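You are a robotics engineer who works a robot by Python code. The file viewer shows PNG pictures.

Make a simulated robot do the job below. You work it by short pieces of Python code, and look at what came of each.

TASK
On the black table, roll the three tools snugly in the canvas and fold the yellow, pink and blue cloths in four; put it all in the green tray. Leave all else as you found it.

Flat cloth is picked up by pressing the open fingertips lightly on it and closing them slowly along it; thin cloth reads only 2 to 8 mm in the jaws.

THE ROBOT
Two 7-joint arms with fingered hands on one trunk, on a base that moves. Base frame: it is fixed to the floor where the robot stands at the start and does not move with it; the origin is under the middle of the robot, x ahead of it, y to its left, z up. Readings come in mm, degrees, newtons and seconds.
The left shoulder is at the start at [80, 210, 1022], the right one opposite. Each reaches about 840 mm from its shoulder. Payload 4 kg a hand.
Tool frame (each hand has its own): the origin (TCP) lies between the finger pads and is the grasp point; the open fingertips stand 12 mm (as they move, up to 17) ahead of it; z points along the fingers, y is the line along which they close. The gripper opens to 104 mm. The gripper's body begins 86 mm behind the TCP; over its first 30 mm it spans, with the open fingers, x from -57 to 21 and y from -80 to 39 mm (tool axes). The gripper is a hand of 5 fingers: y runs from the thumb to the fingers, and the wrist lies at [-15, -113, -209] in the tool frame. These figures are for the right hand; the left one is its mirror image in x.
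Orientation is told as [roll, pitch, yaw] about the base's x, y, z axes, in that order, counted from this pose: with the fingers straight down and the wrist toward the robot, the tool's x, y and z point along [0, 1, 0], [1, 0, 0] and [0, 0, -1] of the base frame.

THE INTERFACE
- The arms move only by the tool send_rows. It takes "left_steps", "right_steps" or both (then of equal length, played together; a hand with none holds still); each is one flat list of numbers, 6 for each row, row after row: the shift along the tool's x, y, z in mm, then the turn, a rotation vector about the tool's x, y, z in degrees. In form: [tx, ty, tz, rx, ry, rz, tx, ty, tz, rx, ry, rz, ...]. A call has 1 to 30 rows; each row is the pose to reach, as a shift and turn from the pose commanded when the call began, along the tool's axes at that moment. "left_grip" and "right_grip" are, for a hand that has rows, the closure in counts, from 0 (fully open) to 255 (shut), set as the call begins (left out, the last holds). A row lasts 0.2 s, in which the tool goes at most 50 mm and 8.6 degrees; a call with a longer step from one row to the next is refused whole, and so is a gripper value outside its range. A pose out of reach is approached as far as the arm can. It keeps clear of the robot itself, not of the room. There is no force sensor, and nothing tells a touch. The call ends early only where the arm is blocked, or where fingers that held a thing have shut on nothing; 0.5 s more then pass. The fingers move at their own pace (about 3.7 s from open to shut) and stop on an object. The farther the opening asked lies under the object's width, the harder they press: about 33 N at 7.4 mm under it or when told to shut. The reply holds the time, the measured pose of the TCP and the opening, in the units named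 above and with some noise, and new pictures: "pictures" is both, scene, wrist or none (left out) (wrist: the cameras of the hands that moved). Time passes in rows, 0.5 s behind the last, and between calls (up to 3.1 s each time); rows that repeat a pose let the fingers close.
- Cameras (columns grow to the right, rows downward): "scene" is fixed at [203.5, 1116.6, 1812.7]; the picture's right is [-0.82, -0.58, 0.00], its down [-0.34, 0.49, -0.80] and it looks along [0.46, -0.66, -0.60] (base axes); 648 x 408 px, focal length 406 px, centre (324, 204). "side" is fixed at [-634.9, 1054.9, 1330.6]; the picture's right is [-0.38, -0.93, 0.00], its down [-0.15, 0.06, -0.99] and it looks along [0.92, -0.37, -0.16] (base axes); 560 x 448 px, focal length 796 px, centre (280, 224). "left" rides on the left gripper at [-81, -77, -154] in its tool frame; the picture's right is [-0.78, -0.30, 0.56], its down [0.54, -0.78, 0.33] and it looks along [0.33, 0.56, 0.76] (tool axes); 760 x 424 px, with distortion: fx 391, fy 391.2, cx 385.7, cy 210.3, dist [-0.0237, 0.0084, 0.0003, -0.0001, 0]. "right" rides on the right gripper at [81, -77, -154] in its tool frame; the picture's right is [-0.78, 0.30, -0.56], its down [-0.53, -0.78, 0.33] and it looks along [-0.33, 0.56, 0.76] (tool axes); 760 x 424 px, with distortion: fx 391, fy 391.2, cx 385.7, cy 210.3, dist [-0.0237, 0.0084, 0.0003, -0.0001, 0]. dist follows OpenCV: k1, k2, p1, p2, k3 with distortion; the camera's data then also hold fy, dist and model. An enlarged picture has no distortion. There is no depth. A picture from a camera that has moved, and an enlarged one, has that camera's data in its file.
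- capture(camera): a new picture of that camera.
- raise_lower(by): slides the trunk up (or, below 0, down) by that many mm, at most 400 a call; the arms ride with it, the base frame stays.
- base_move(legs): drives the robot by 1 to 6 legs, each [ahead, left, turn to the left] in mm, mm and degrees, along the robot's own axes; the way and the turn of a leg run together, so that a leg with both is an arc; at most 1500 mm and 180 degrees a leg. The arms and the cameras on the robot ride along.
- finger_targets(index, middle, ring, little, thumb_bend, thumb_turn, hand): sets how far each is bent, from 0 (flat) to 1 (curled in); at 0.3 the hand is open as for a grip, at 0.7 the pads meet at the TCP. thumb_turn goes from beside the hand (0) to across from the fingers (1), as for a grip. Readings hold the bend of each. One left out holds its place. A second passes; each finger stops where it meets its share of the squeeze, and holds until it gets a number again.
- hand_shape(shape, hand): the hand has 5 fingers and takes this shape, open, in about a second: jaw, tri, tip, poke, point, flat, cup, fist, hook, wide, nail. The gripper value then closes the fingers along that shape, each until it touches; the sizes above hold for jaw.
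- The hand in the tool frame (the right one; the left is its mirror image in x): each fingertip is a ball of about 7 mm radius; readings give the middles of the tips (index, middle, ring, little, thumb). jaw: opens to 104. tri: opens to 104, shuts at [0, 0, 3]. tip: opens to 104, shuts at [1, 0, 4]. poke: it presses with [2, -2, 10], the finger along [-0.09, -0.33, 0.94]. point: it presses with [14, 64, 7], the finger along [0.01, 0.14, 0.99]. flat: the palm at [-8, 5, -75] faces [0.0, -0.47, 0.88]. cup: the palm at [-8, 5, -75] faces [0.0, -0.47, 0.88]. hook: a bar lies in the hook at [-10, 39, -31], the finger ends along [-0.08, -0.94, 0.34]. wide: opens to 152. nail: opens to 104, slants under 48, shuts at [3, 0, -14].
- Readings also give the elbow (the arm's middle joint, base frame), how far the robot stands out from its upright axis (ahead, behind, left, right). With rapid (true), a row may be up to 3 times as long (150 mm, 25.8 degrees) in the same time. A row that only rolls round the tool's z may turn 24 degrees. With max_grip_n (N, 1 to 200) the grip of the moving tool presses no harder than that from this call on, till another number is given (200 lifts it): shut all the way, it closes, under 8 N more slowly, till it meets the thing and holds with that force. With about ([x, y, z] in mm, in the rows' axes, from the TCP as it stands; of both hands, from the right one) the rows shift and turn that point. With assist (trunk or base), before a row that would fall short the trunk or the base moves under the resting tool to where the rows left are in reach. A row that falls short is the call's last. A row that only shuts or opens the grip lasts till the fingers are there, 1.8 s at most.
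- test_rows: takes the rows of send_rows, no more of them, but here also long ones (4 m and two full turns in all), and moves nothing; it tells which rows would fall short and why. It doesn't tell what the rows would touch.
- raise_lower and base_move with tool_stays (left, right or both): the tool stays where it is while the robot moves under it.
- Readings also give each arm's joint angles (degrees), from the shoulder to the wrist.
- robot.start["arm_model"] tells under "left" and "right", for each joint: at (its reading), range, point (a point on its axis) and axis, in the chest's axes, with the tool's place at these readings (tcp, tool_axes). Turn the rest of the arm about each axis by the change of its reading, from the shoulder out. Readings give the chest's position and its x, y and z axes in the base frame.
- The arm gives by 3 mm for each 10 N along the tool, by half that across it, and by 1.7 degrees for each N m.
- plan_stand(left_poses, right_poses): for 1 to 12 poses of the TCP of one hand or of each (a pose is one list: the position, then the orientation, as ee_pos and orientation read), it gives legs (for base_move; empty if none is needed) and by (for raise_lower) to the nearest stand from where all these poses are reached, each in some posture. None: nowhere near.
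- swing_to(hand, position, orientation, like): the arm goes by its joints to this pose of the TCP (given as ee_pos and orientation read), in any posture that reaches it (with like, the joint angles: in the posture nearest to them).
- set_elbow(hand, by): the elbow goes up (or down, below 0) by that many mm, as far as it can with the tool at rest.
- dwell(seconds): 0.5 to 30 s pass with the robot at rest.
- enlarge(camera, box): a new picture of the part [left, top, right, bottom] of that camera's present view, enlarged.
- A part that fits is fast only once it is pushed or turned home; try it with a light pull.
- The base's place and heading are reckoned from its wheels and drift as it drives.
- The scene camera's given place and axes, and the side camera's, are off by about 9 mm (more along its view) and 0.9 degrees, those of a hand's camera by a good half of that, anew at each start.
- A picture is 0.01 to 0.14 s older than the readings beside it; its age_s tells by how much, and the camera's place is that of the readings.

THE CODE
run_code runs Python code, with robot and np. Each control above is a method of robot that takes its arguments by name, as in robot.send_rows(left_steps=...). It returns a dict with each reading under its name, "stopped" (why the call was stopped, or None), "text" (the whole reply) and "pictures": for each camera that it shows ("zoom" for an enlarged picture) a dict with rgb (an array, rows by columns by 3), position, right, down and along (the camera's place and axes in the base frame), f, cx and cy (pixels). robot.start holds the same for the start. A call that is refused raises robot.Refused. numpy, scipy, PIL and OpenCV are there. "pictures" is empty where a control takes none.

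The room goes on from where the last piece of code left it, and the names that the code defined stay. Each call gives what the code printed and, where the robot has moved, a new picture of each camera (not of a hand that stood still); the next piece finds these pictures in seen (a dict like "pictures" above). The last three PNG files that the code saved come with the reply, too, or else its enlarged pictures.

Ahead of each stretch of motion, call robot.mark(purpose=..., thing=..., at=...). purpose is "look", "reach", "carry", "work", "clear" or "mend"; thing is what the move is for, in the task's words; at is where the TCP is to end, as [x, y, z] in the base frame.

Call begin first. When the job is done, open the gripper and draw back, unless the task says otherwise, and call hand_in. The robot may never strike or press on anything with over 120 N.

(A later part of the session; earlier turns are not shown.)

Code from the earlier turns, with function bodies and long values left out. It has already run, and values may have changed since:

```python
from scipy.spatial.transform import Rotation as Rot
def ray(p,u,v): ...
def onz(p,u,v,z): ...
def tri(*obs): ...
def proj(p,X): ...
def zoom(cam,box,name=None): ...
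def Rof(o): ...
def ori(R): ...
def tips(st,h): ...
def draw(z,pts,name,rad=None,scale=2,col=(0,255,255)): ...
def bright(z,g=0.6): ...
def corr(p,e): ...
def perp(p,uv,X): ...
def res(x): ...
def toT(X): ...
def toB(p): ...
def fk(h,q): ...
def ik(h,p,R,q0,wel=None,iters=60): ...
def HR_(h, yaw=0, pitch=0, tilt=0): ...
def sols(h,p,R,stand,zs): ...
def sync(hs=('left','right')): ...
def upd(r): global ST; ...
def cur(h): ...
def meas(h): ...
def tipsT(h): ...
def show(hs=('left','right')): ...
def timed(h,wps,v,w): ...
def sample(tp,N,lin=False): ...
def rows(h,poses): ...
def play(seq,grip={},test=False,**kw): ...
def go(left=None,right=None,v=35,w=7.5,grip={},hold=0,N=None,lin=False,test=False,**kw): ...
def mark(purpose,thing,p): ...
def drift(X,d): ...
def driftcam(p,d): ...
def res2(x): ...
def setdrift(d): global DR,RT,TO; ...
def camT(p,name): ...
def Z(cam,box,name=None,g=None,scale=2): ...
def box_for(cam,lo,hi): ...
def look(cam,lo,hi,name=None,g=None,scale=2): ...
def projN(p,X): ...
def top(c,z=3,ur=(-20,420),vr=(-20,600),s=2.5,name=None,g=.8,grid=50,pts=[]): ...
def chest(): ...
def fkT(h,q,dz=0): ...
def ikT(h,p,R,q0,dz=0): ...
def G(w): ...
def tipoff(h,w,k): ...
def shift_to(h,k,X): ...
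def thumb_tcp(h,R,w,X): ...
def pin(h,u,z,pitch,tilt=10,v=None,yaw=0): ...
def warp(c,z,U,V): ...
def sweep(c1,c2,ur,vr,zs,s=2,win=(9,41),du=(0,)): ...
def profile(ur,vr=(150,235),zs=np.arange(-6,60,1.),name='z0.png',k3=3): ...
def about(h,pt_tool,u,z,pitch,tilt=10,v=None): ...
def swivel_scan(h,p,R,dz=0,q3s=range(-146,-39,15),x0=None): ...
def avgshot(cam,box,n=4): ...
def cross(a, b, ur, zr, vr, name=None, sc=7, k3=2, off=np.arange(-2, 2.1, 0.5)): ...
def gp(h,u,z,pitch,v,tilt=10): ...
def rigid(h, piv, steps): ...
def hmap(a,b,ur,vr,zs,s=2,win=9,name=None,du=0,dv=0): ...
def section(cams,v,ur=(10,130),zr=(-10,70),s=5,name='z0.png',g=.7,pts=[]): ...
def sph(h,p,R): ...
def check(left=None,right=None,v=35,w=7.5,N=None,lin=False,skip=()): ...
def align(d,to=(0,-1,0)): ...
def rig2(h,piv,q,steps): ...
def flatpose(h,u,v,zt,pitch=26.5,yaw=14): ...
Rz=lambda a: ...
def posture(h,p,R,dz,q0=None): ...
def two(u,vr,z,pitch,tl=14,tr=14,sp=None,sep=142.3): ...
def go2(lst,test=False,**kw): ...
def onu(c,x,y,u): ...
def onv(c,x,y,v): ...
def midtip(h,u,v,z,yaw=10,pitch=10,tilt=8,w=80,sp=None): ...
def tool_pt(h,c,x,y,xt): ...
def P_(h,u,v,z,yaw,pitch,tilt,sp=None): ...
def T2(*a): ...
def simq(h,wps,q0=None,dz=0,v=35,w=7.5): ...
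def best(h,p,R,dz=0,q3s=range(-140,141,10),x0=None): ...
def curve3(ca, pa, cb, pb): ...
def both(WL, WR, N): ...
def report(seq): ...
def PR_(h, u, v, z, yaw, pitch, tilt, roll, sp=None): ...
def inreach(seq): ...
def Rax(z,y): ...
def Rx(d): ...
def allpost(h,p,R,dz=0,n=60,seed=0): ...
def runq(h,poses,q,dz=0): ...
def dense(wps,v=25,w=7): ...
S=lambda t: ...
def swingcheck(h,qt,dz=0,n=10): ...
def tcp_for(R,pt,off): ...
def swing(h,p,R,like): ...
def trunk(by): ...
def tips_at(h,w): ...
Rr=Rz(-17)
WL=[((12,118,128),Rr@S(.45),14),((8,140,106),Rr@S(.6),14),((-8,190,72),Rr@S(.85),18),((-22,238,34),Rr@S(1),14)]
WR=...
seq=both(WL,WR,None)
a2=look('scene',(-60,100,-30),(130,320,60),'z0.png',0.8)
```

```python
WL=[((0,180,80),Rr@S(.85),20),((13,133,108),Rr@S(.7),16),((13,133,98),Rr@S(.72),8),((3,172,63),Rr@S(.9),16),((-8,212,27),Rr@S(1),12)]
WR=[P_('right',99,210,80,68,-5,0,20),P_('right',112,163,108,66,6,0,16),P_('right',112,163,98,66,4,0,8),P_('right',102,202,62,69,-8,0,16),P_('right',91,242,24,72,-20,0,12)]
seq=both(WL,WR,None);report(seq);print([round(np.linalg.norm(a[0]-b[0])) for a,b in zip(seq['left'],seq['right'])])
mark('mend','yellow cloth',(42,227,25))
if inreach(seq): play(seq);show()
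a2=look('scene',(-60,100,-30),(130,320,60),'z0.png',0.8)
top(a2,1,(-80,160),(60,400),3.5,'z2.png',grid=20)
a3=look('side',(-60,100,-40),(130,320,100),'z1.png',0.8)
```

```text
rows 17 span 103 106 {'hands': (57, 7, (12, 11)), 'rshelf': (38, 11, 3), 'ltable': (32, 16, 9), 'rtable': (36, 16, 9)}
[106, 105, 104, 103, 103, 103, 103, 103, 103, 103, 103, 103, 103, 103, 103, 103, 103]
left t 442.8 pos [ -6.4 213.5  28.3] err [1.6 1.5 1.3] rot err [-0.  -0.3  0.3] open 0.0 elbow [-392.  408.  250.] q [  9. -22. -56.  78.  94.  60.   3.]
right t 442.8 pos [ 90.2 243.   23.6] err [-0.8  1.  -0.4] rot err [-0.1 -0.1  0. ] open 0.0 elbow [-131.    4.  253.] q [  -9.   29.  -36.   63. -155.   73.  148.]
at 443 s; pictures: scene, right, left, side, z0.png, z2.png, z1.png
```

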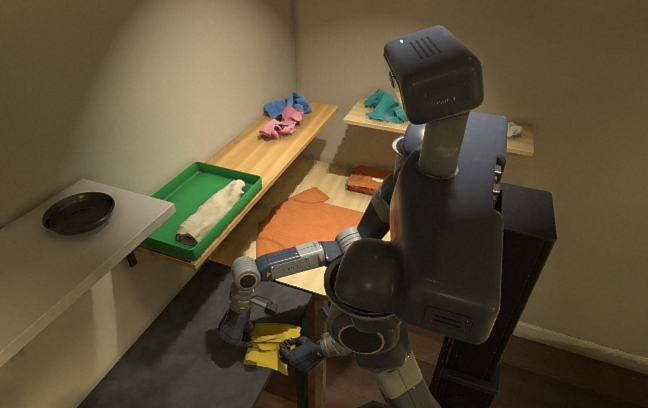

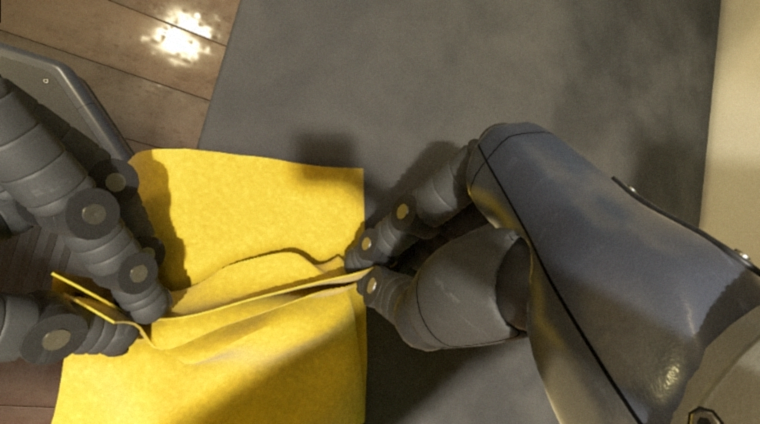

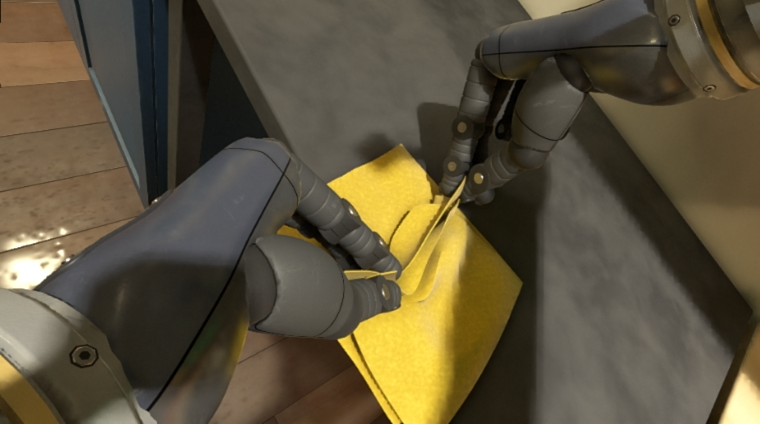

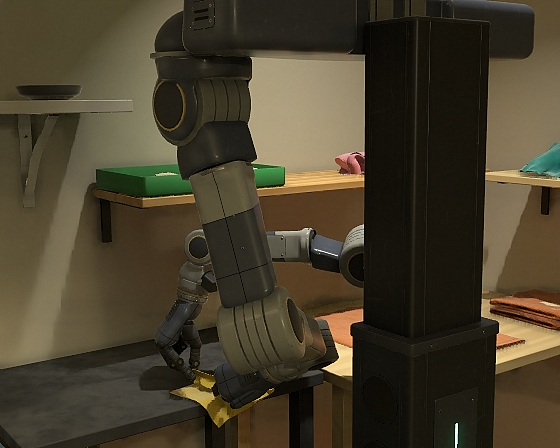

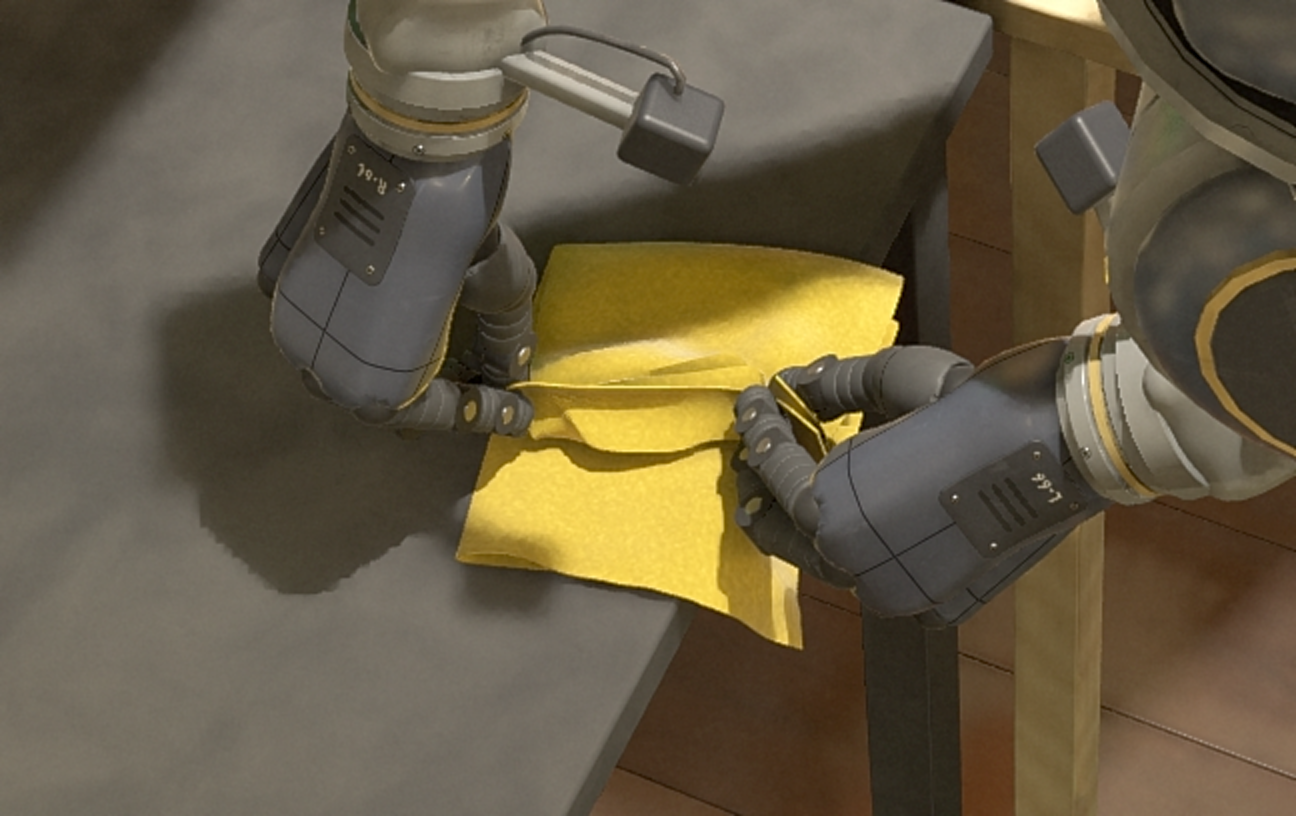

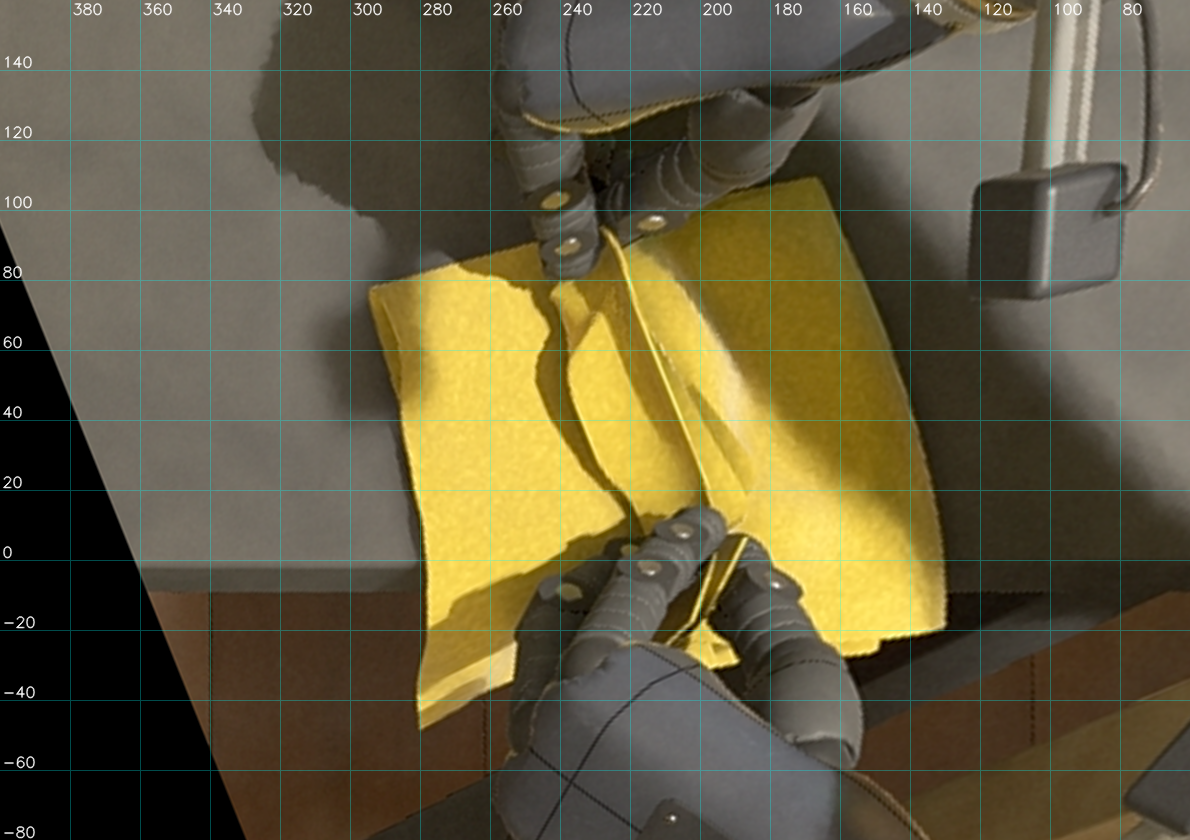

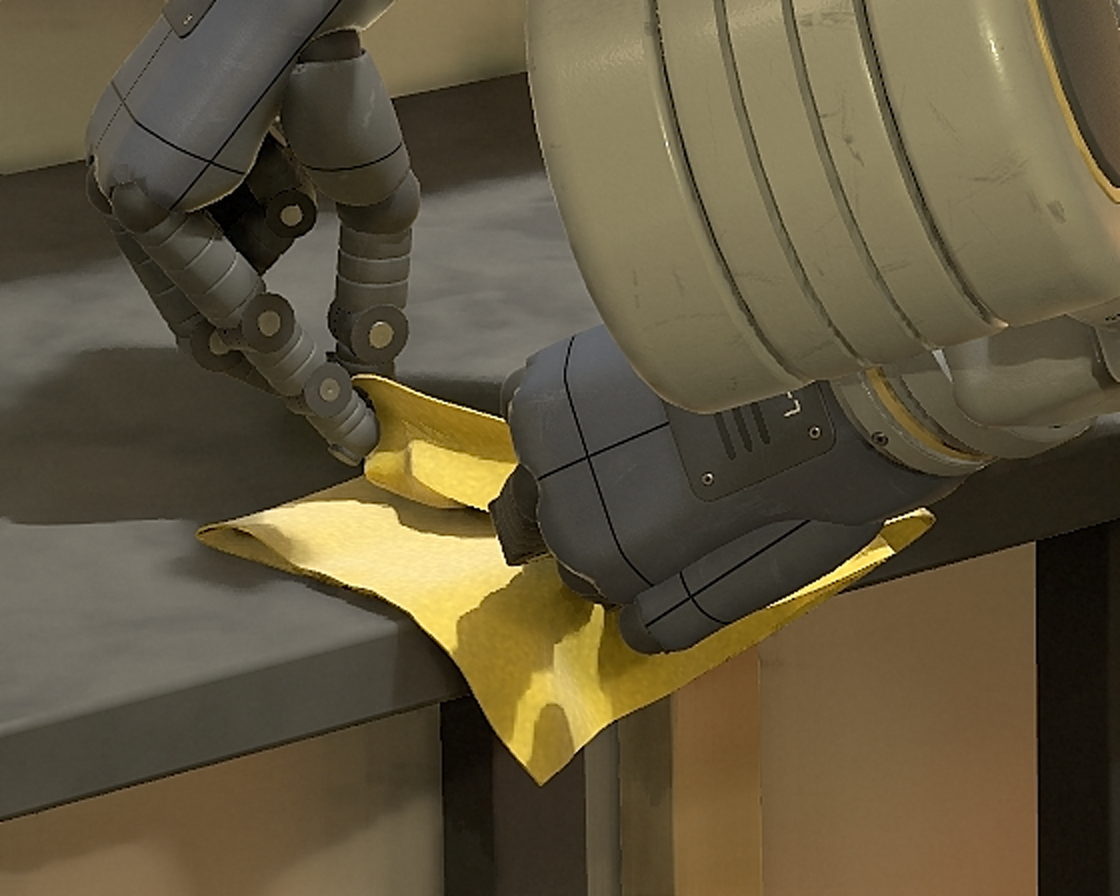

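```python
print(tipsT('left').round(1));print(tipsT('right').round(1))
def thumbpath(h,items):
    # items: (thumb position, R, opening)
    return [(tcp_for(R,p,tips_at(h,w)[2]),R) for p,R,w in items]
def seq_at(W,ks):
    out={}
    for h,w in W.items():
        p,R=cur(h);P=np.array([p]+[np.array(x[0],float) for x in w]);Rs=Rot.from_matrix([R]+[x[1] for x in w]);Tt=np.array([0]+list(ks),float)
        out[h]=sample((Tt,P,Rs),int(ks[-1]))
    return out
WR=thumbpath('right',[((84,243,24),HR_('right',72,-10,0),15),((78,258,22),HR_('right',72,3,0),30),((70,282,20),HR_('right',72,12,0),30),((66,292,50),HR_('right',70,14,0),30)])
WL=thumbpath('left',[((-5,215,27),Rr@S(.9),15),((-6,230,23),Rr@S(.76),30),((-11,252,19),Rr@S(.62),30),((-22,260,48),Rr@S(.5),30)])
seq=seq_at({'left':WL,'right':WR},[3,6,9,12]);report(seq)
for h in seq:
    print(h,[(p+tips_at(h,min(30,5.5*(i+1)))@R.T)[:,2].round(0).tolist() for i,(p,R) in enumerate(seq[h])])
print(inreach(seq))
```

```text
[[ -0.8 216.3  26.4]
 [ -6.3 217.2  16.3]
 [-71.8 234.9  40.6]
 [-82.8 235.   32.9]
 [ -8.3 205.2  24.7]]
[[ 81.2 246.8  19. ]
 [ 96.3 232.6  26.9]
 [119.3 251.8  86.5]
 [130.8 249.   91.5]
 [ 88.8 242.   23.4]]
rows 12 span 82 100 {'hands': (32, 9, (12, 11)), 'ltable': (22, 6, 8), 'rtable': (38, 0, 9)}
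left [[31.0, 16.0, 28.0], [31.0, 16.0, 27.0], [32.0, 16.0, 27.0], [33.0, 17.0, 26.0], [34.0, 19.0, 25.0], [35.0, 20.0, 23.0], [36.0, 22.0, 22.0], [38.0, 24.0, 20.0], [39.0, 25.0, 19.0], [44.0, 31.0, 23.0], [57.0, 45.0, 34.0], [73.0, 61.0, 48.0]]
right [[17.0, 17.0, 24.0], [17.0, 17.0, 24.0], [18.0, 18.0, 24.0], [19.0, 19.0, 24.0], [21.0, 21.0, 23.0], [23.0, 23.0, 22.0], [25.0, 25.0, 21.0], [27.0, 27.0, 20.0], [28.0, 28.0, 20.0], [34.0, 34.0, 25.0], [45.0, 45.0, 36.0], [60.0, 60.0, 50.0]]
True
at 443 s; pictures: scene, side
```

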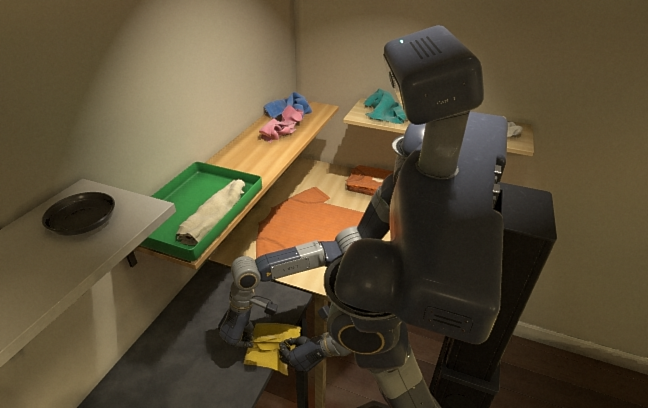

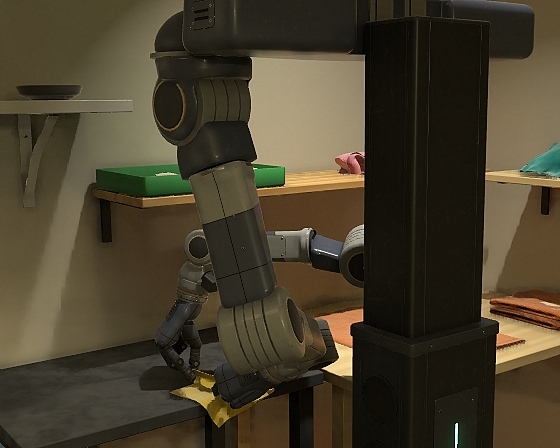

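```python
show()
WL=thumbpath('left',[((-5,214,30),Rr@S(.88),15),((-6,230,26),Rr@S(.72),30),((-11,252,21),Rr@S(.58),30),((-24,258,50),Rr@S(.48),30)])
seq=seq_at({'left':WL,'right':WR},[3,6,9,12]);report(seq)
mark('clear','yellow cloth',WR[-1][0])
if inreach(seq): play(seq,grip={'left':G(30),'right':G(30)});show()
a2=look('scene',(-60,100,-30),(130,320,60),'z0.png',0.8)
top(a2,1,(-80,160),(60,400),3.5,'z2.png',grid=20)
a3=look('side',(-60,100,-40),(130,320,100),'z1.png',0.8)
```

```text
left t 442.8 pos [ -6.4 213.5  28.3] err [1.6 1.5 1.3] rot err [-0.  -0.3  0.3] open 0.0 elbow [-392.  408.  250.] q [  9. -22. -56.  78.  94.  60.   3.]
right t 442.8 pos [ 90.2 243.   23.6] err [-0.8  1.  -0.4] rot err [-0.1 -0.1  0. ] open 0.0 elbow [-131.    4.  253.] q [  -9.   29.  -36.   63. -155.   73.  148.]
rows 12 span 82 100 {'hands': (30, 9, (12, 11)), 'ltable': (24, 6, 8), 'rtable': (38, 0, 9)}
left t 445.7 pos [ -9.1 270.7  62.1] err [-0.6  0.7 -0.4] rot err [-0.   0.3  0.1] open 31.8 elbow [-434.  483.  283.] q [-21. -34. -16.  88.  57.  39. -12.]
right t 445.7 pos [ 73.5 313.   58.7] err [0.1 0.7 0.2] rot err [-0.2 -0.  -0.1] open 30.4 elbow [-215.  -14.  226.] q [  -4.   12.  -31.   77. -137.   49.  130.]
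at 446 s; pictures: scene, right, left, side, z0.png, z2.png, z1.png
```

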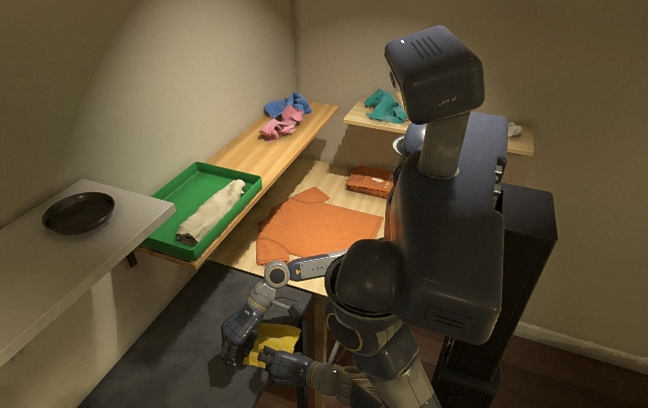

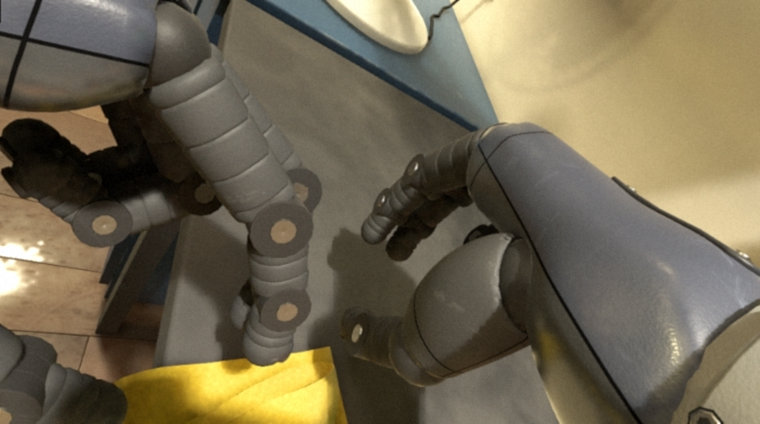

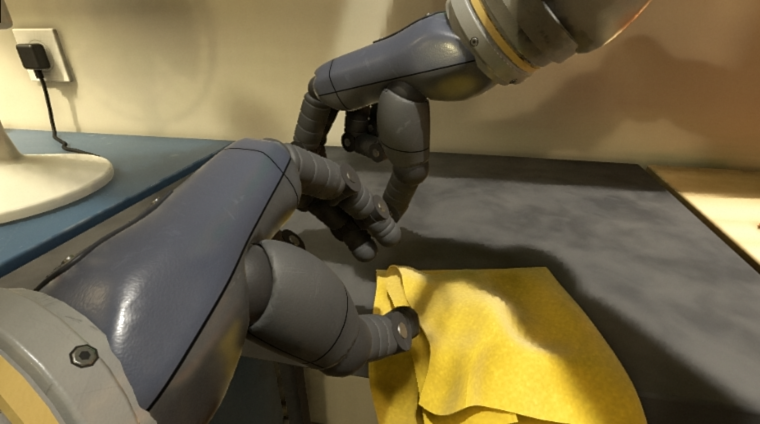

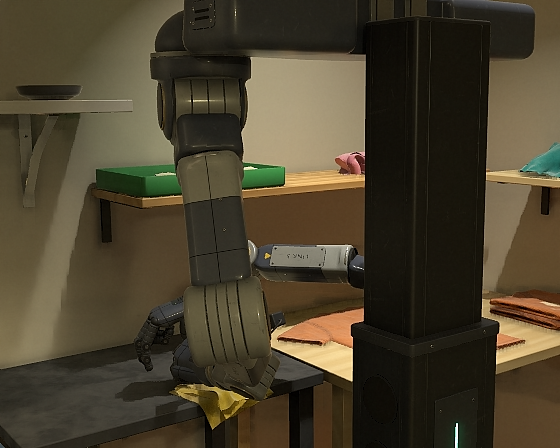

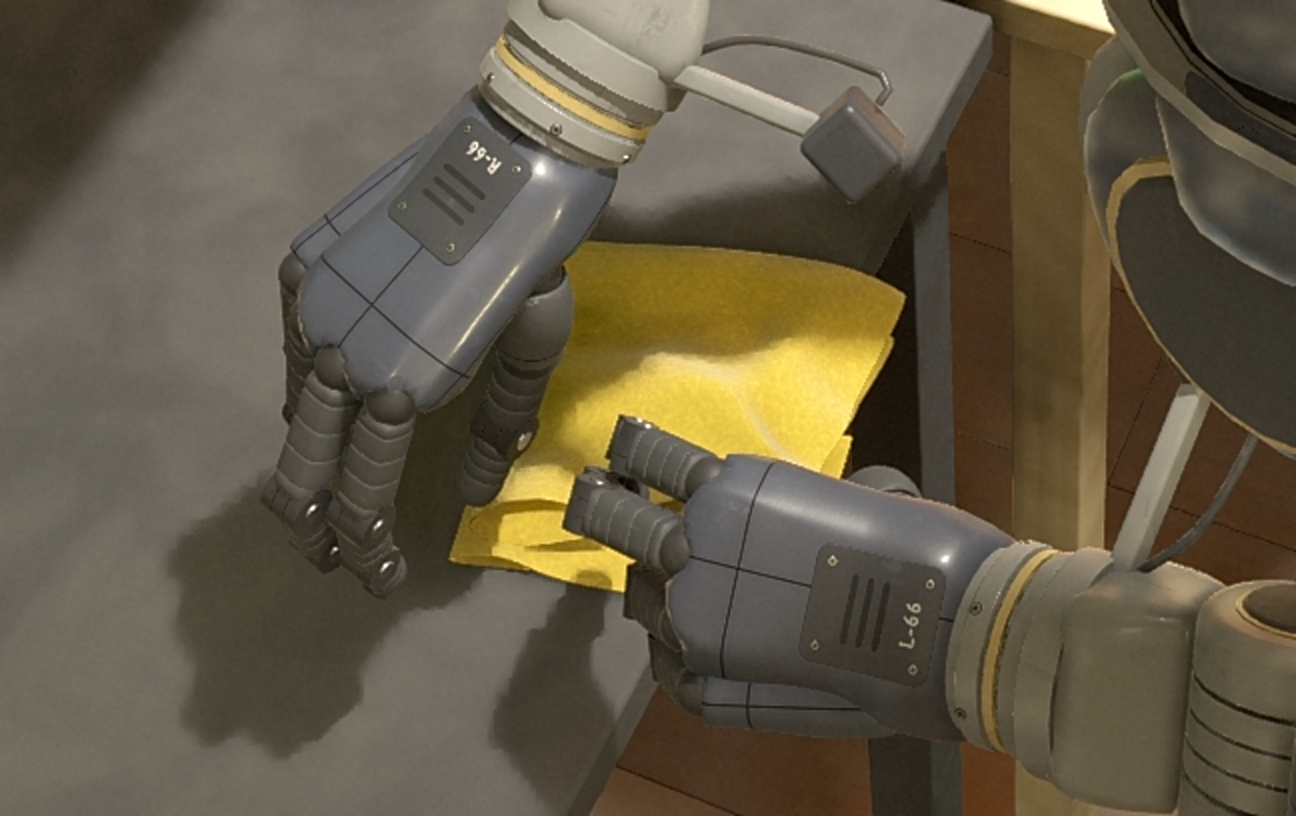

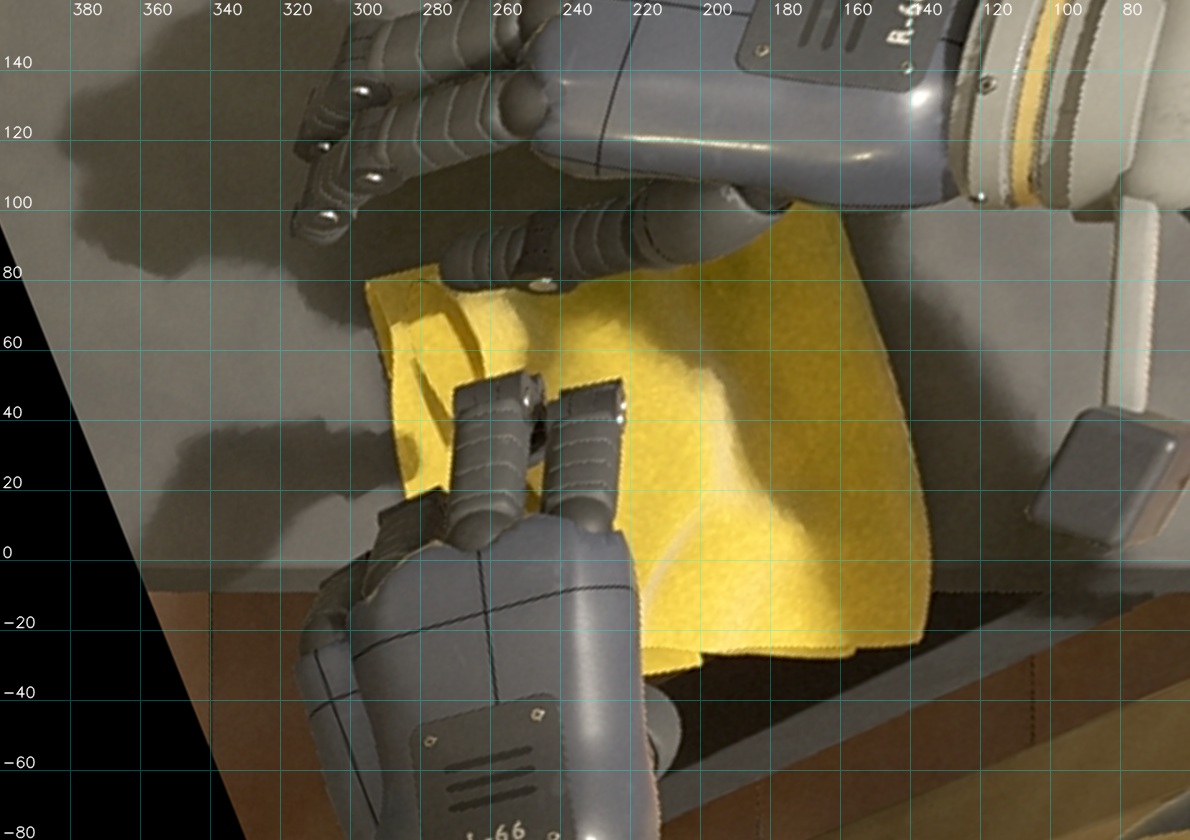

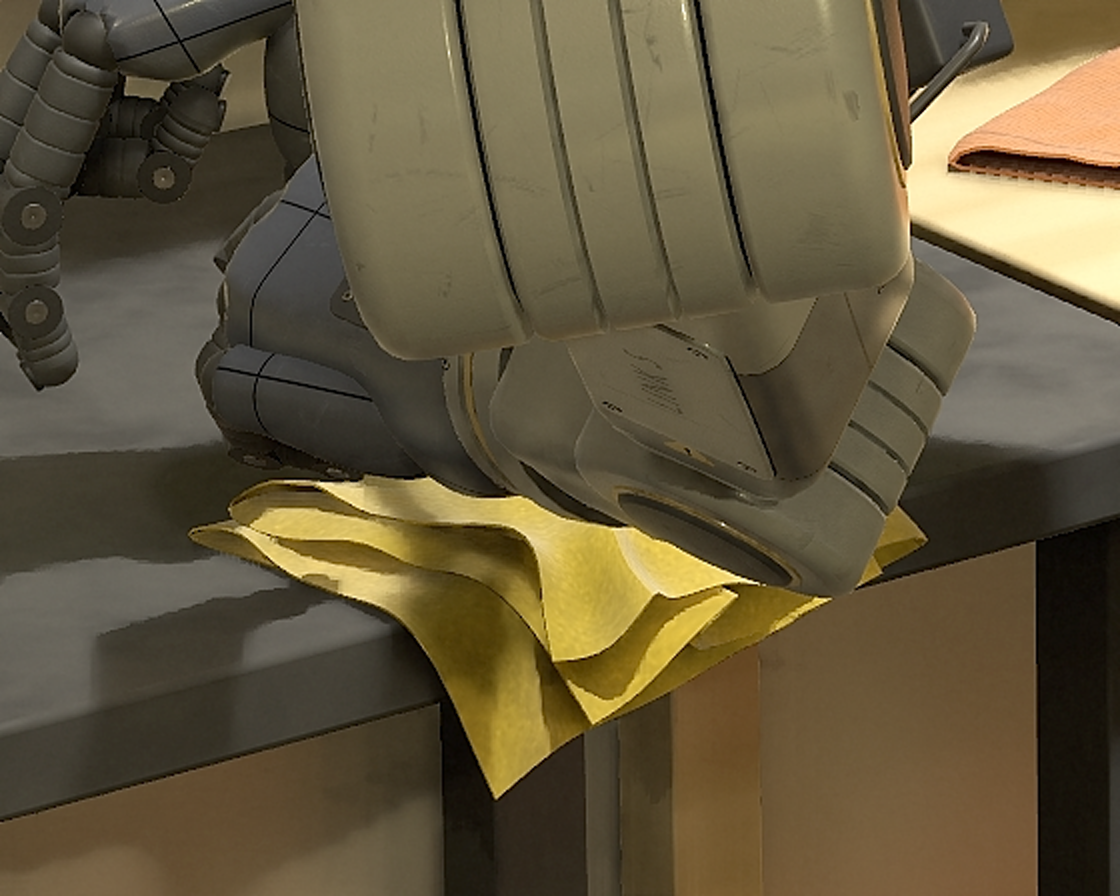

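```python
al=Z('left',[340,230,680,424],'z0.png',0.8)
a3=look('side',(-50,180,-45),(60,300,30),'z1.png',0.8)
ar=Z('right',[100,300,380,424],'z2.png',0.8)
```

```text
at 446 s; pictures: z0.png, z1.png, z2.png
```

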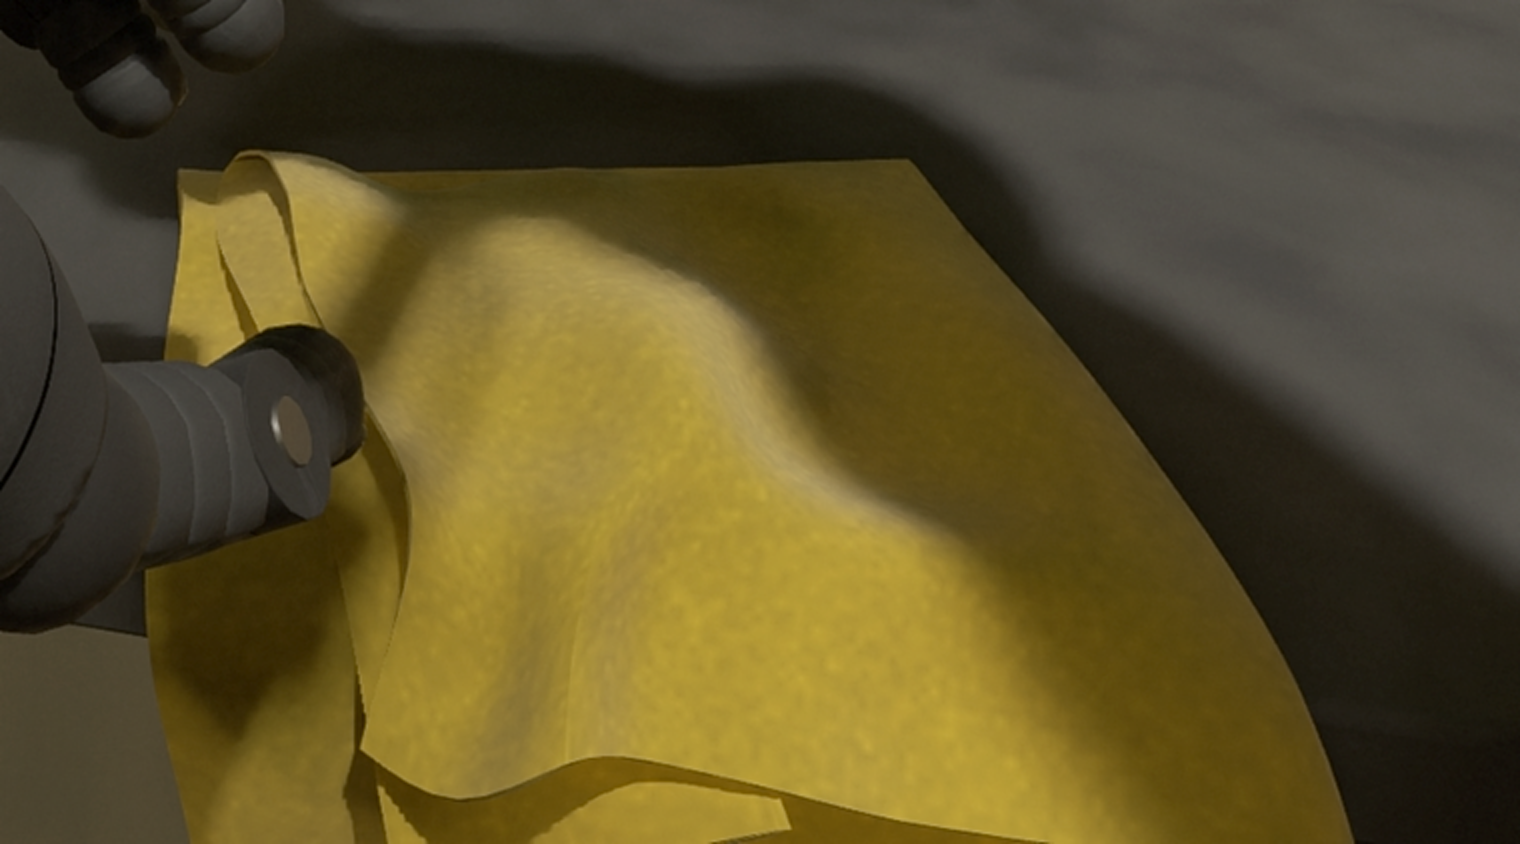

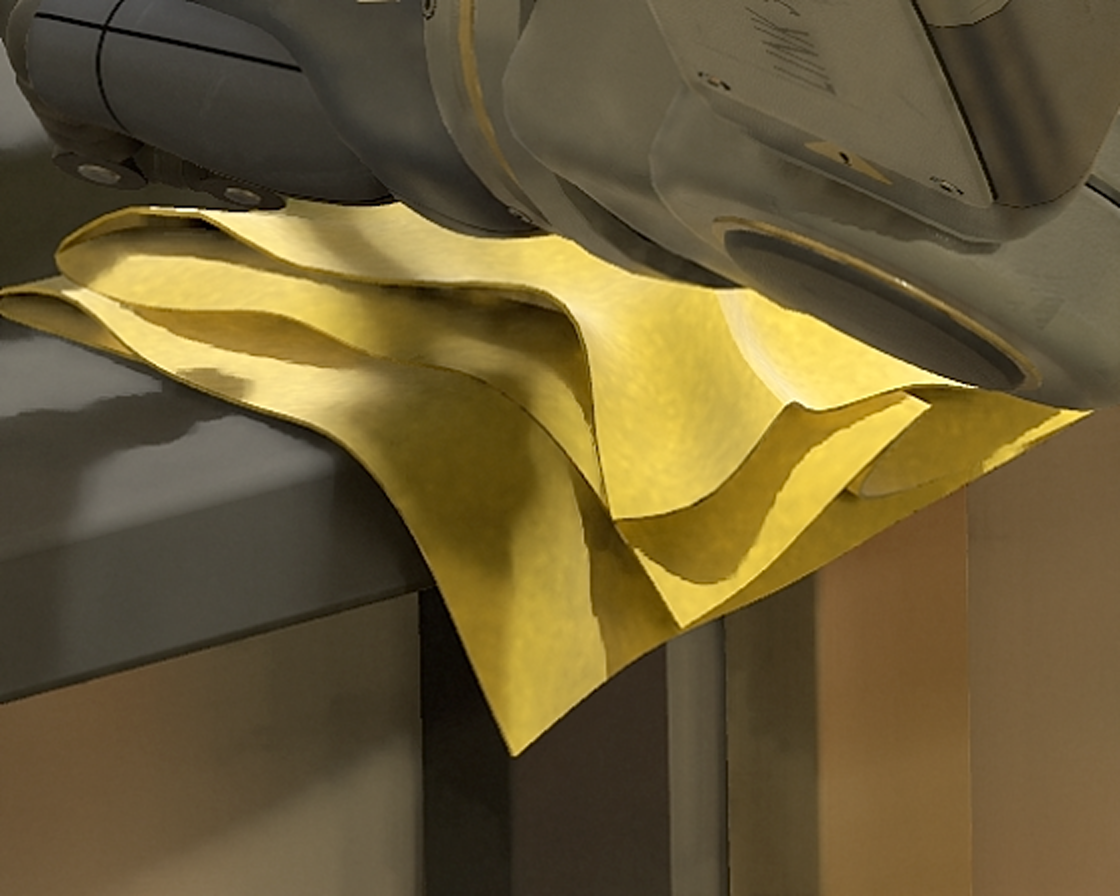

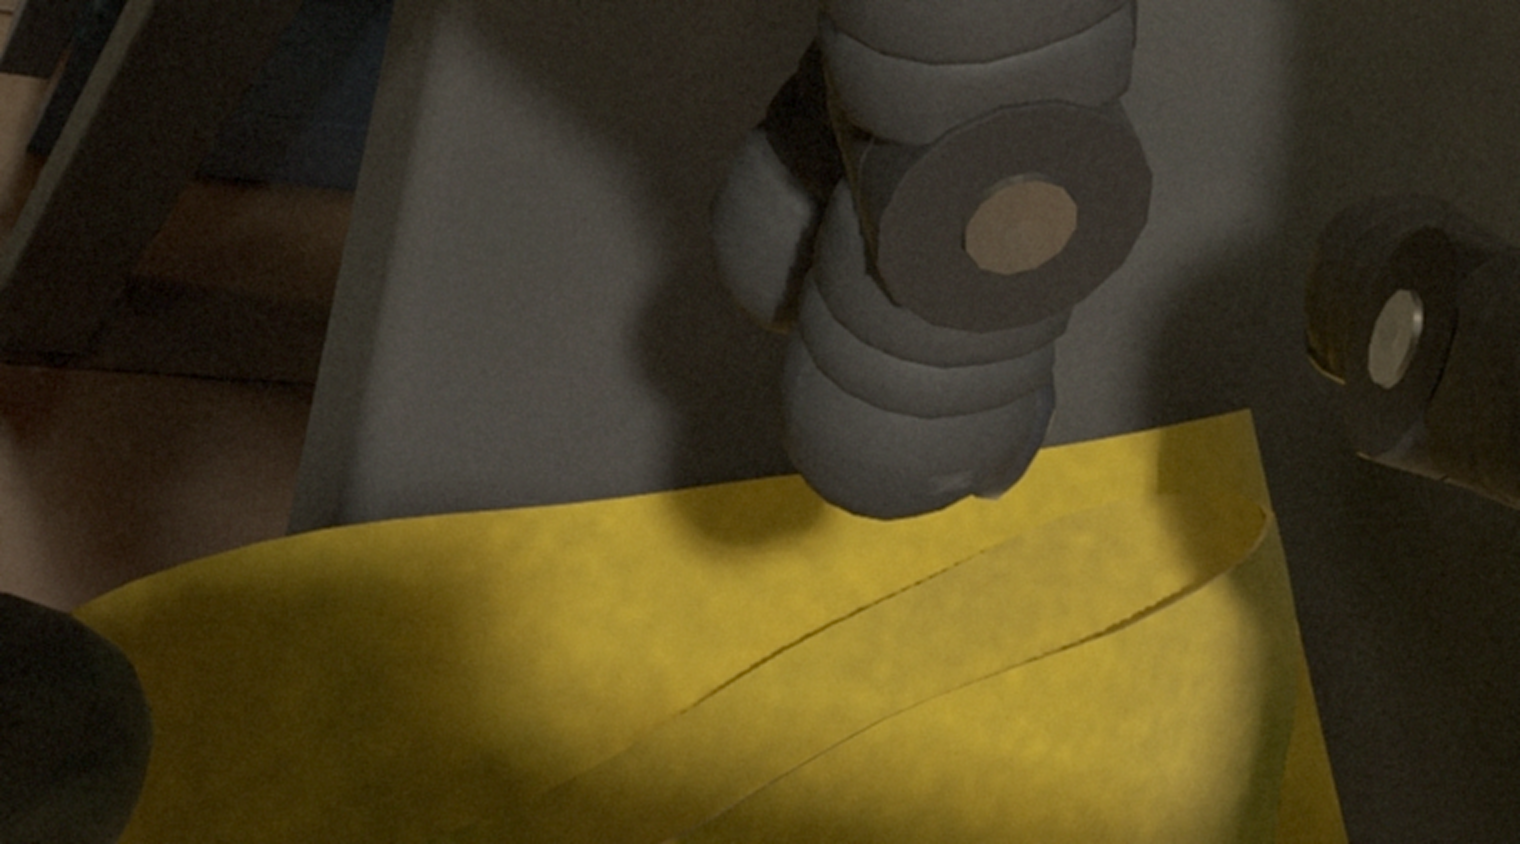

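```python
print('top corner',T2((a3,612,520),(al,361,750)))
print('pleat',T2((a3,930,405),(al,790,829)))
for x in curve3(al,[(361,750),(460,798),(600,757),(780,797),(1050,842)],a3,[(612,520),(680,510),(740,465),(792,403),(820,410),(900,387),(1000,390),(1090,411)]): print(x)
print('top end edge')
for x in curve3(al,[(245,152),(290,210),(305,290),(365,400),(408,490),(402,590),(361,750)],a3,[(60,250),(130,208),(200,213),(270,258),(400,282),(520,285),(570,310),(590,380),(612,520)]): print(x)
print('2nd end edge')
for x in curve3(al,[(218,230),(250,335),(335,550),(355,670),(365,740)],a3,[(56,260),(120,303),(280,313),(370,355),(470,375),(540,425),(600,495),(683,628)]): print(x)
print('2nd corner on u', [onu(a3,683/2,628/2,u).round(0) for u in(-30,-36,-42)])
print('tail corner', [onu(a3,514/2,755/2,u).round(0) for u in(-30,-36,-42)])
print('tail edge', [onz(al,x/2,y/2,z).round(0) for x,y,z in[(180,170,2),(165,360,2),(147,570,1),(155,700,-8),(188,842,-20)]])
print('fold',[onz(al,x/2,y/2,3).round(0) for x,y in[(908,159),(1100,385),(1280,650),(1352,842)]])
print(tipsT('left').round(1));print(tipsT('right').round(1))
```

```text
top corner (array([-21.7, 248.7, -10.4]), [1.6, 1.6])
pleat (array([-27.2, 197.7,  -3.4]), [1.9, 1.9])
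[-21.7, 248.7, -10.4, 1.6]
[-22.8, 236.9, -12.4, 0.0]
[-13.2, 219.9, -12.5, 0.0]
[-21.7, 199.8, -3.2, 0.0]
[-11.1, 165.0, -15.9, 0.0]
top end edge
[78.2, 284.0, 8.6, 1.6]
[53.3, 272.1, 17.5, 0.0]
[38.4, 267.1, 13.9, 0.1]
[15.7, 254.9, 14.5, 0.0]
[-1.7, 247.1, 16.4, 0.1]
[-12.9, 246.3, 10.9, 0.1]
[-24.1, 249.4, -5.3, 0.0]
2nd end edge
[60.3, 285.4, 6.4, 0.0]
[31.4, 274.3, 9.6, 0.1]
[-2.3, 256.1, 4.3, 0.0]
[-15.2, 251.5, -2.1, 0.1]
[-21.2, 249.2, -7.0, 0.0]
2nd corner on u [array([-30., 240., -27.]), array([-36., 244., -24.]), array([-42., 248., -21.])]
tail corner [array([-30., 269., -39.]), array([-36., 273., -36.]), array([-42., 276., -33.])]
tail edge [array([ 82., 297.,   2.]), array([ 32., 288.,   2.]), array([ -8., 281.,   1.]), array([-20., 277.,  -8.]), array([-30., 270., -20.])]
fold [array([112., 167.,   3.]), array([ 54., 148.,   3.]), array([  7., 138.,   3.]), array([-19., 139.,   3.])]
[[ 11.7 272.5  75.5]
 [ 10.  286.   65.3]
 [-52.2 310.6  77.9]
 [-59.3 322.3  74.6]
 [-25.9 257.6  49.6]]
[[ 72.6 336.3  60.2]
 [ 89.6 330.7  59.8]
 [ 90.5 285.1 112.1]
 [ 99.4 278.8 117.1]
 [ 65.7 291.6  49.3]]
at 446 s; pictures: none, as the robot has not moved
```

```python
RP=HR_('right',25,42,0)
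pre=np.array([-50,140,12.])
WP=[(pre,RP),((5,160,-2),RP),((-8,156,12),RP),((10,170,100),HR_('right',30,30,0)),((30,185,200),HR_('right',35,20,0))]
WT=[((30,185,280),HR_('right',35,20,0)),((60,150,480),HR_('right',35,35,0)),((150,100,590),HR_('right',35,40,0)),((330,100,560),HR_('right',35,30,0)),((300,50,440),HR_('right',35,30,0)),((265,5,385),HR_('right',35,30,0))]
for q in allpost('right',*WP[0],n=50):
    m,E,b,st,Q=runq('right',dense(WP),q,0)
    m2,E2,b2,st2,Q2=runq('right',dense(WT),Q[-1],80)
    print(q.round(0).astype(int).tolist(),(m,E,b,st),(m2,E2,b2,st2),Q2[-1].round(0).astype(int).tolist(),fkT('right',Q2[-1],80)[2][3].round(0))
```

```text
[-27, -36, -6, 80, 13, 35, -12] (21, np.float64(0.0), 209, 11) (5, np.float64(0.0), 212, 7) [7, 33, 16, 89, 44, -78, -49] [-118.  -18.  340.]
[82, -45, -4, 80, 71, -86, -145] (2, np.float64(0.0), 131, 10) (2, np.float64(150.5), 127, 17) [105, -3, -90, 110, 51, -44, -56] [-279.   14.  303.]
[7, -38, -8, 80, -38, 40, 20] (21, np.float64(0.0), 120, 17) (2, np.float64(0.0), 234, 9) [-14, 40, 46, 89, 31, -87, -60] [-90.  51. 365.]
[26, -40, -9, 80, -60, 49, 31] (2, np.float64(6.0), 46, 24) (2, np.float64(7.1), 78, 24) [8, 33, 13, 89, -135, 78, 131] [-119.  -22.  340.]
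[-12, -37, -7, 80, -10, 35, 2] (21, np.float64(0.0), 180, 11) (5, np.float64(0.0), 231, 8) [-3, 35, 30, 89, 39, -82, -54] [-106.   12.  347.]
[28, -40, -9, 80, 117, -50, -148] (21, np.float64(0.0), 42, 22) (2, np.float64(150.5), 80, 22) [105, -3, -90, 110, 51, -44, -56] [-279.   14.  303.]
[-55, -35, -2, 80, -131, -44, 146] (2, np.float64(6.0), 76, 33) (2, np.float64(7.1), 78, 24) [8, 33, 13, 89, -135, 78, 131] [-119.  -22.  340.]
[-42, -35, -4, 80, 34, 39, -26] (21, np.float64(0.0), 172, 13) (5, np.float64(0.0), 188, 7) [17, 32, 1, 89, 49, -74, -45] [-127.  -47.  338.]
[59, -43, -7, 80, 89, -70, -142] (5, np.float64(0.0), 82, 11) (2, np.float64(150.5), 120, 17) [105, -3, -90, 110, 51, -44, -56] [-279.   14.  303.]
at 446 s; pictures: none, as the robot has not moved
```

```python
WR=[P_('right',50,260,75,55,26,0),P_('right',-10,185,62,35,38,0),(np.array([-48,140,20.]),RP)]
WL=[(np.array([-50,320,85.]),Rr@S(.4)),P_('left',-60,400,120,-15,35,5),P_('left',-50,430,150,-15,30,25)]
seq=both(WL,WR,None);report(seq);print(inreach(seq))
q=simq('right',WR);simq('left',WL)
m,E,b,st,Q=runq('right',dense(WP),q,0);print(m,E,b,st,Q[-1].round(0))
m,E,b,st,Q=runq('right',dense(WT),Q[-1],80);print(m,E,b,st)
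for x in Q[::2]: print(x.round(0))
```

```text
rows 10 span 94 318 {'hands': (55, 0, (12, 11))}
True
1 [ 57. 274.  74.] [   2.   -4.  -25.   89. -134.   41.  121.] margin 30 err 0.0 elbow [-302.  -15.  225.]
3 [ 28. 229.  72.] [   3.  -21.  -18.   95. -115.   30.   99.] margin 45 err 0.0 elbow [-388.   -9.  249.]
5 [-13. 182.  61.] [ 18. -37. -16.  94. -80.  35.  56.] margin 29 err 0.0 elbow [-451.   45.  294.]
7 [-48. 140.  20.] [ 29. -41.  -9.  82. -65.  50.  34.] margin 24 err 0.0 elbow [-451.   92.  310.]
1 [-50. 320.  85.] [-33. -46.  -6.  96.  49.  40.  -6.] margin 20 err 0.0 elbow [-458.  538.  328.]
3 [-57. 362. 102.] [-21. -53.  -6. 105.  51.  32. -24.] margin 13 err 0.0 elbow [-502.  500.  356.]
5 [-60. 397. 118.] [ -5. -56.  -8. 112.  50.  27. -42.] margin 9 err 0.0 elbow [-527.  437.  374.]
7 [-55. 421. 139.] [-24. -61.   7. 117.  56.  20. -25.] margin 5 err 0.0 elbow [-518.  519.  395.]
8 [-50. 430. 150.] [-33. -64.  15. 117.  50.  19.  -6.] margin 2 err 0.0 elbow [-504.  558.  409.]
2 6.0 39 21 [  55.  -40.  -51.  125. -162.   61.  120.]
2 7.1 78 24
[  51.  -35.  -52.  129. -162.   63.  127.]
[  33.  -17.  -45.  135. -162.   66.  150.]
[  -6.   -3.  -10.  139. -162.   72.  166.]
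[  -4.    6.   -8.  141. -159.   80.  169.]
[  -6.   17.   -1.  141. -153.   88.  170.]
[  -6.   32.    8.  137. -148.   99.  170.]
[  -3.   43.   10.  129. -144.  102.  169.]
[  -2.   47.   10.  121. -144.   98.  166.]
[  -2.   51.    9.  109. -146.   94.  162.]
[  -1.   57.    8.   93. -147.   87.  157.]
[  -1.   61.    7.   80. -148.   82.  154.]
[  -1.   61.    6.   78. -149.   81.  152.]
[   1.   53.    8.   81. -146.   79.  149.]
[   3.   45.    9.   85. -143.   77.  143.]
[   5.   38.   11.   87. -139.   77.  137.]
[   8.   33.   13.   89. -135.   78.  131.]
at 446 s; pictures: scene, side
```

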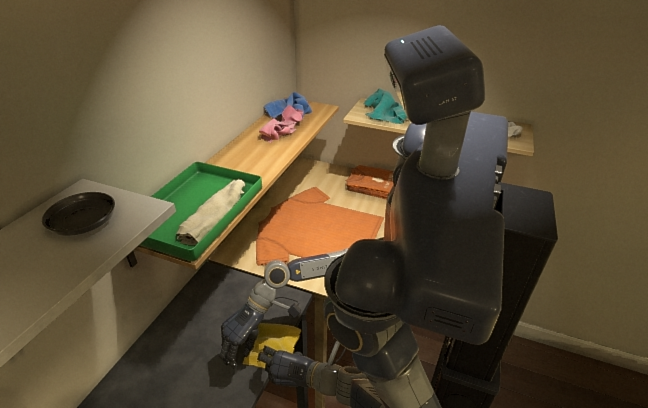

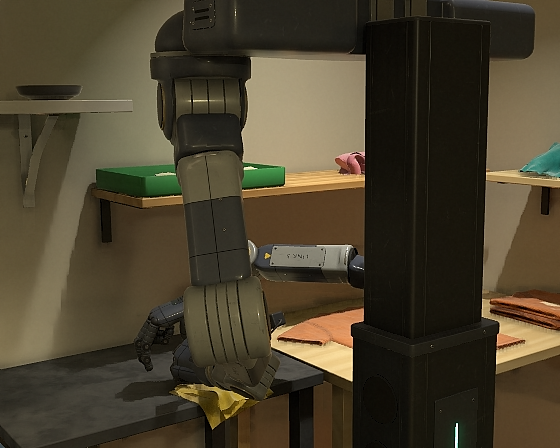

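```python
for pp,RR in [((-55,135,45.),RP),((-60,130,70.),HR_('right',22,38,0))]:
    qR,e=ikT('right',np.array(pp),RR,[-30,-40,-6,85,15,33,-12]);print(qR.round(0),e)
    swingcheck('right',qR,n=10)
```

```text
[-28. -41.  -5.  89.  15.  32. -14.] 0.0012917315419301181
[ 73. 312.  60.] [ 0.1  0.2 -1. ] [-216.  -14.  226.] {'table': 59}
[ 26. 344.  71.] [ 0.   0.4 -0.9] [-244.  -15.  223.] {'table': 71}
[ -8. 365.  89.] [ 0.   0.6 -0.8] [-271.  -18.  222.] {}
[-30. 373. 109.] [ 0.1  0.7 -0.7] [-299.  -23.  224.] {}
[-41. 369. 126.] [ 0.1  0.8 -0.6] [-325.  -30.  229.] {}
[-43. 353. 135.] [ 0.3  0.8 -0.5] [-350.  -39.  237.] {}
[-39. 326. 134.] [ 0.4  0.8 -0.5] [-374.  -51.  246.] {}
[-35. 289. 123.] [ 0.5  0.7 -0.5] [-396.  -63.  258.] {}
[-35. 244. 102.] [ 0.6  0.6 -0.6] [-416.  -78.  273.] {}
[-41. 192.  75.] [ 0.6  0.4 -0.7] [-433.  -93.  289.] {}
[-55. 135.  45.] [ 0.6  0.3 -0.7] [-448. -109.  308.] {'table': 67}
[-21. -46.  -8.  99.  15.  23. -18.] 0.005868698472471543
[ 73. 312.  60.] [ 0.1  0.2 -1. ] [-216.  -14.  226.] {'table': 59}
[ 31. 343.  76.] [ 0.1  0.4 -0.9] [-246.  -15.  223.] {'table': 75}
[  1. 362.  99.] [ 0.1  0.6 -0.8] [-277.  -18.  223.] {}
[-16. 367. 123.] [ 0.1  0.7 -0.7] [-307.  -23.  226.] {}
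[-22. 358. 142.] [ 0.2  0.8 -0.6] [-336.  -29.  232.] {}
[-22. 338. 152.] [ 0.4  0.8 -0.5] [-364.  -37.  241.] {}
[-19. 307. 152.] [ 0.5  0.7 -0.5] [-391.  -46.  253.] {}
[-18. 268. 141.] [ 0.6  0.6 -0.5] [-415.  -57.  268.] {}
[-23. 224. 121.] [ 0.6  0.5 -0.6] [-438.  -68.  285.] {}
[-37. 177.  96.] [ 0.6  0.4 -0.7] [-458.  -80.  305.] {}
[-60. 130.  70.] [ 0.6  0.2 -0.8] [-476.  -93.  327.] {}
at 446 s; pictures: none, as the robot has not moved
```

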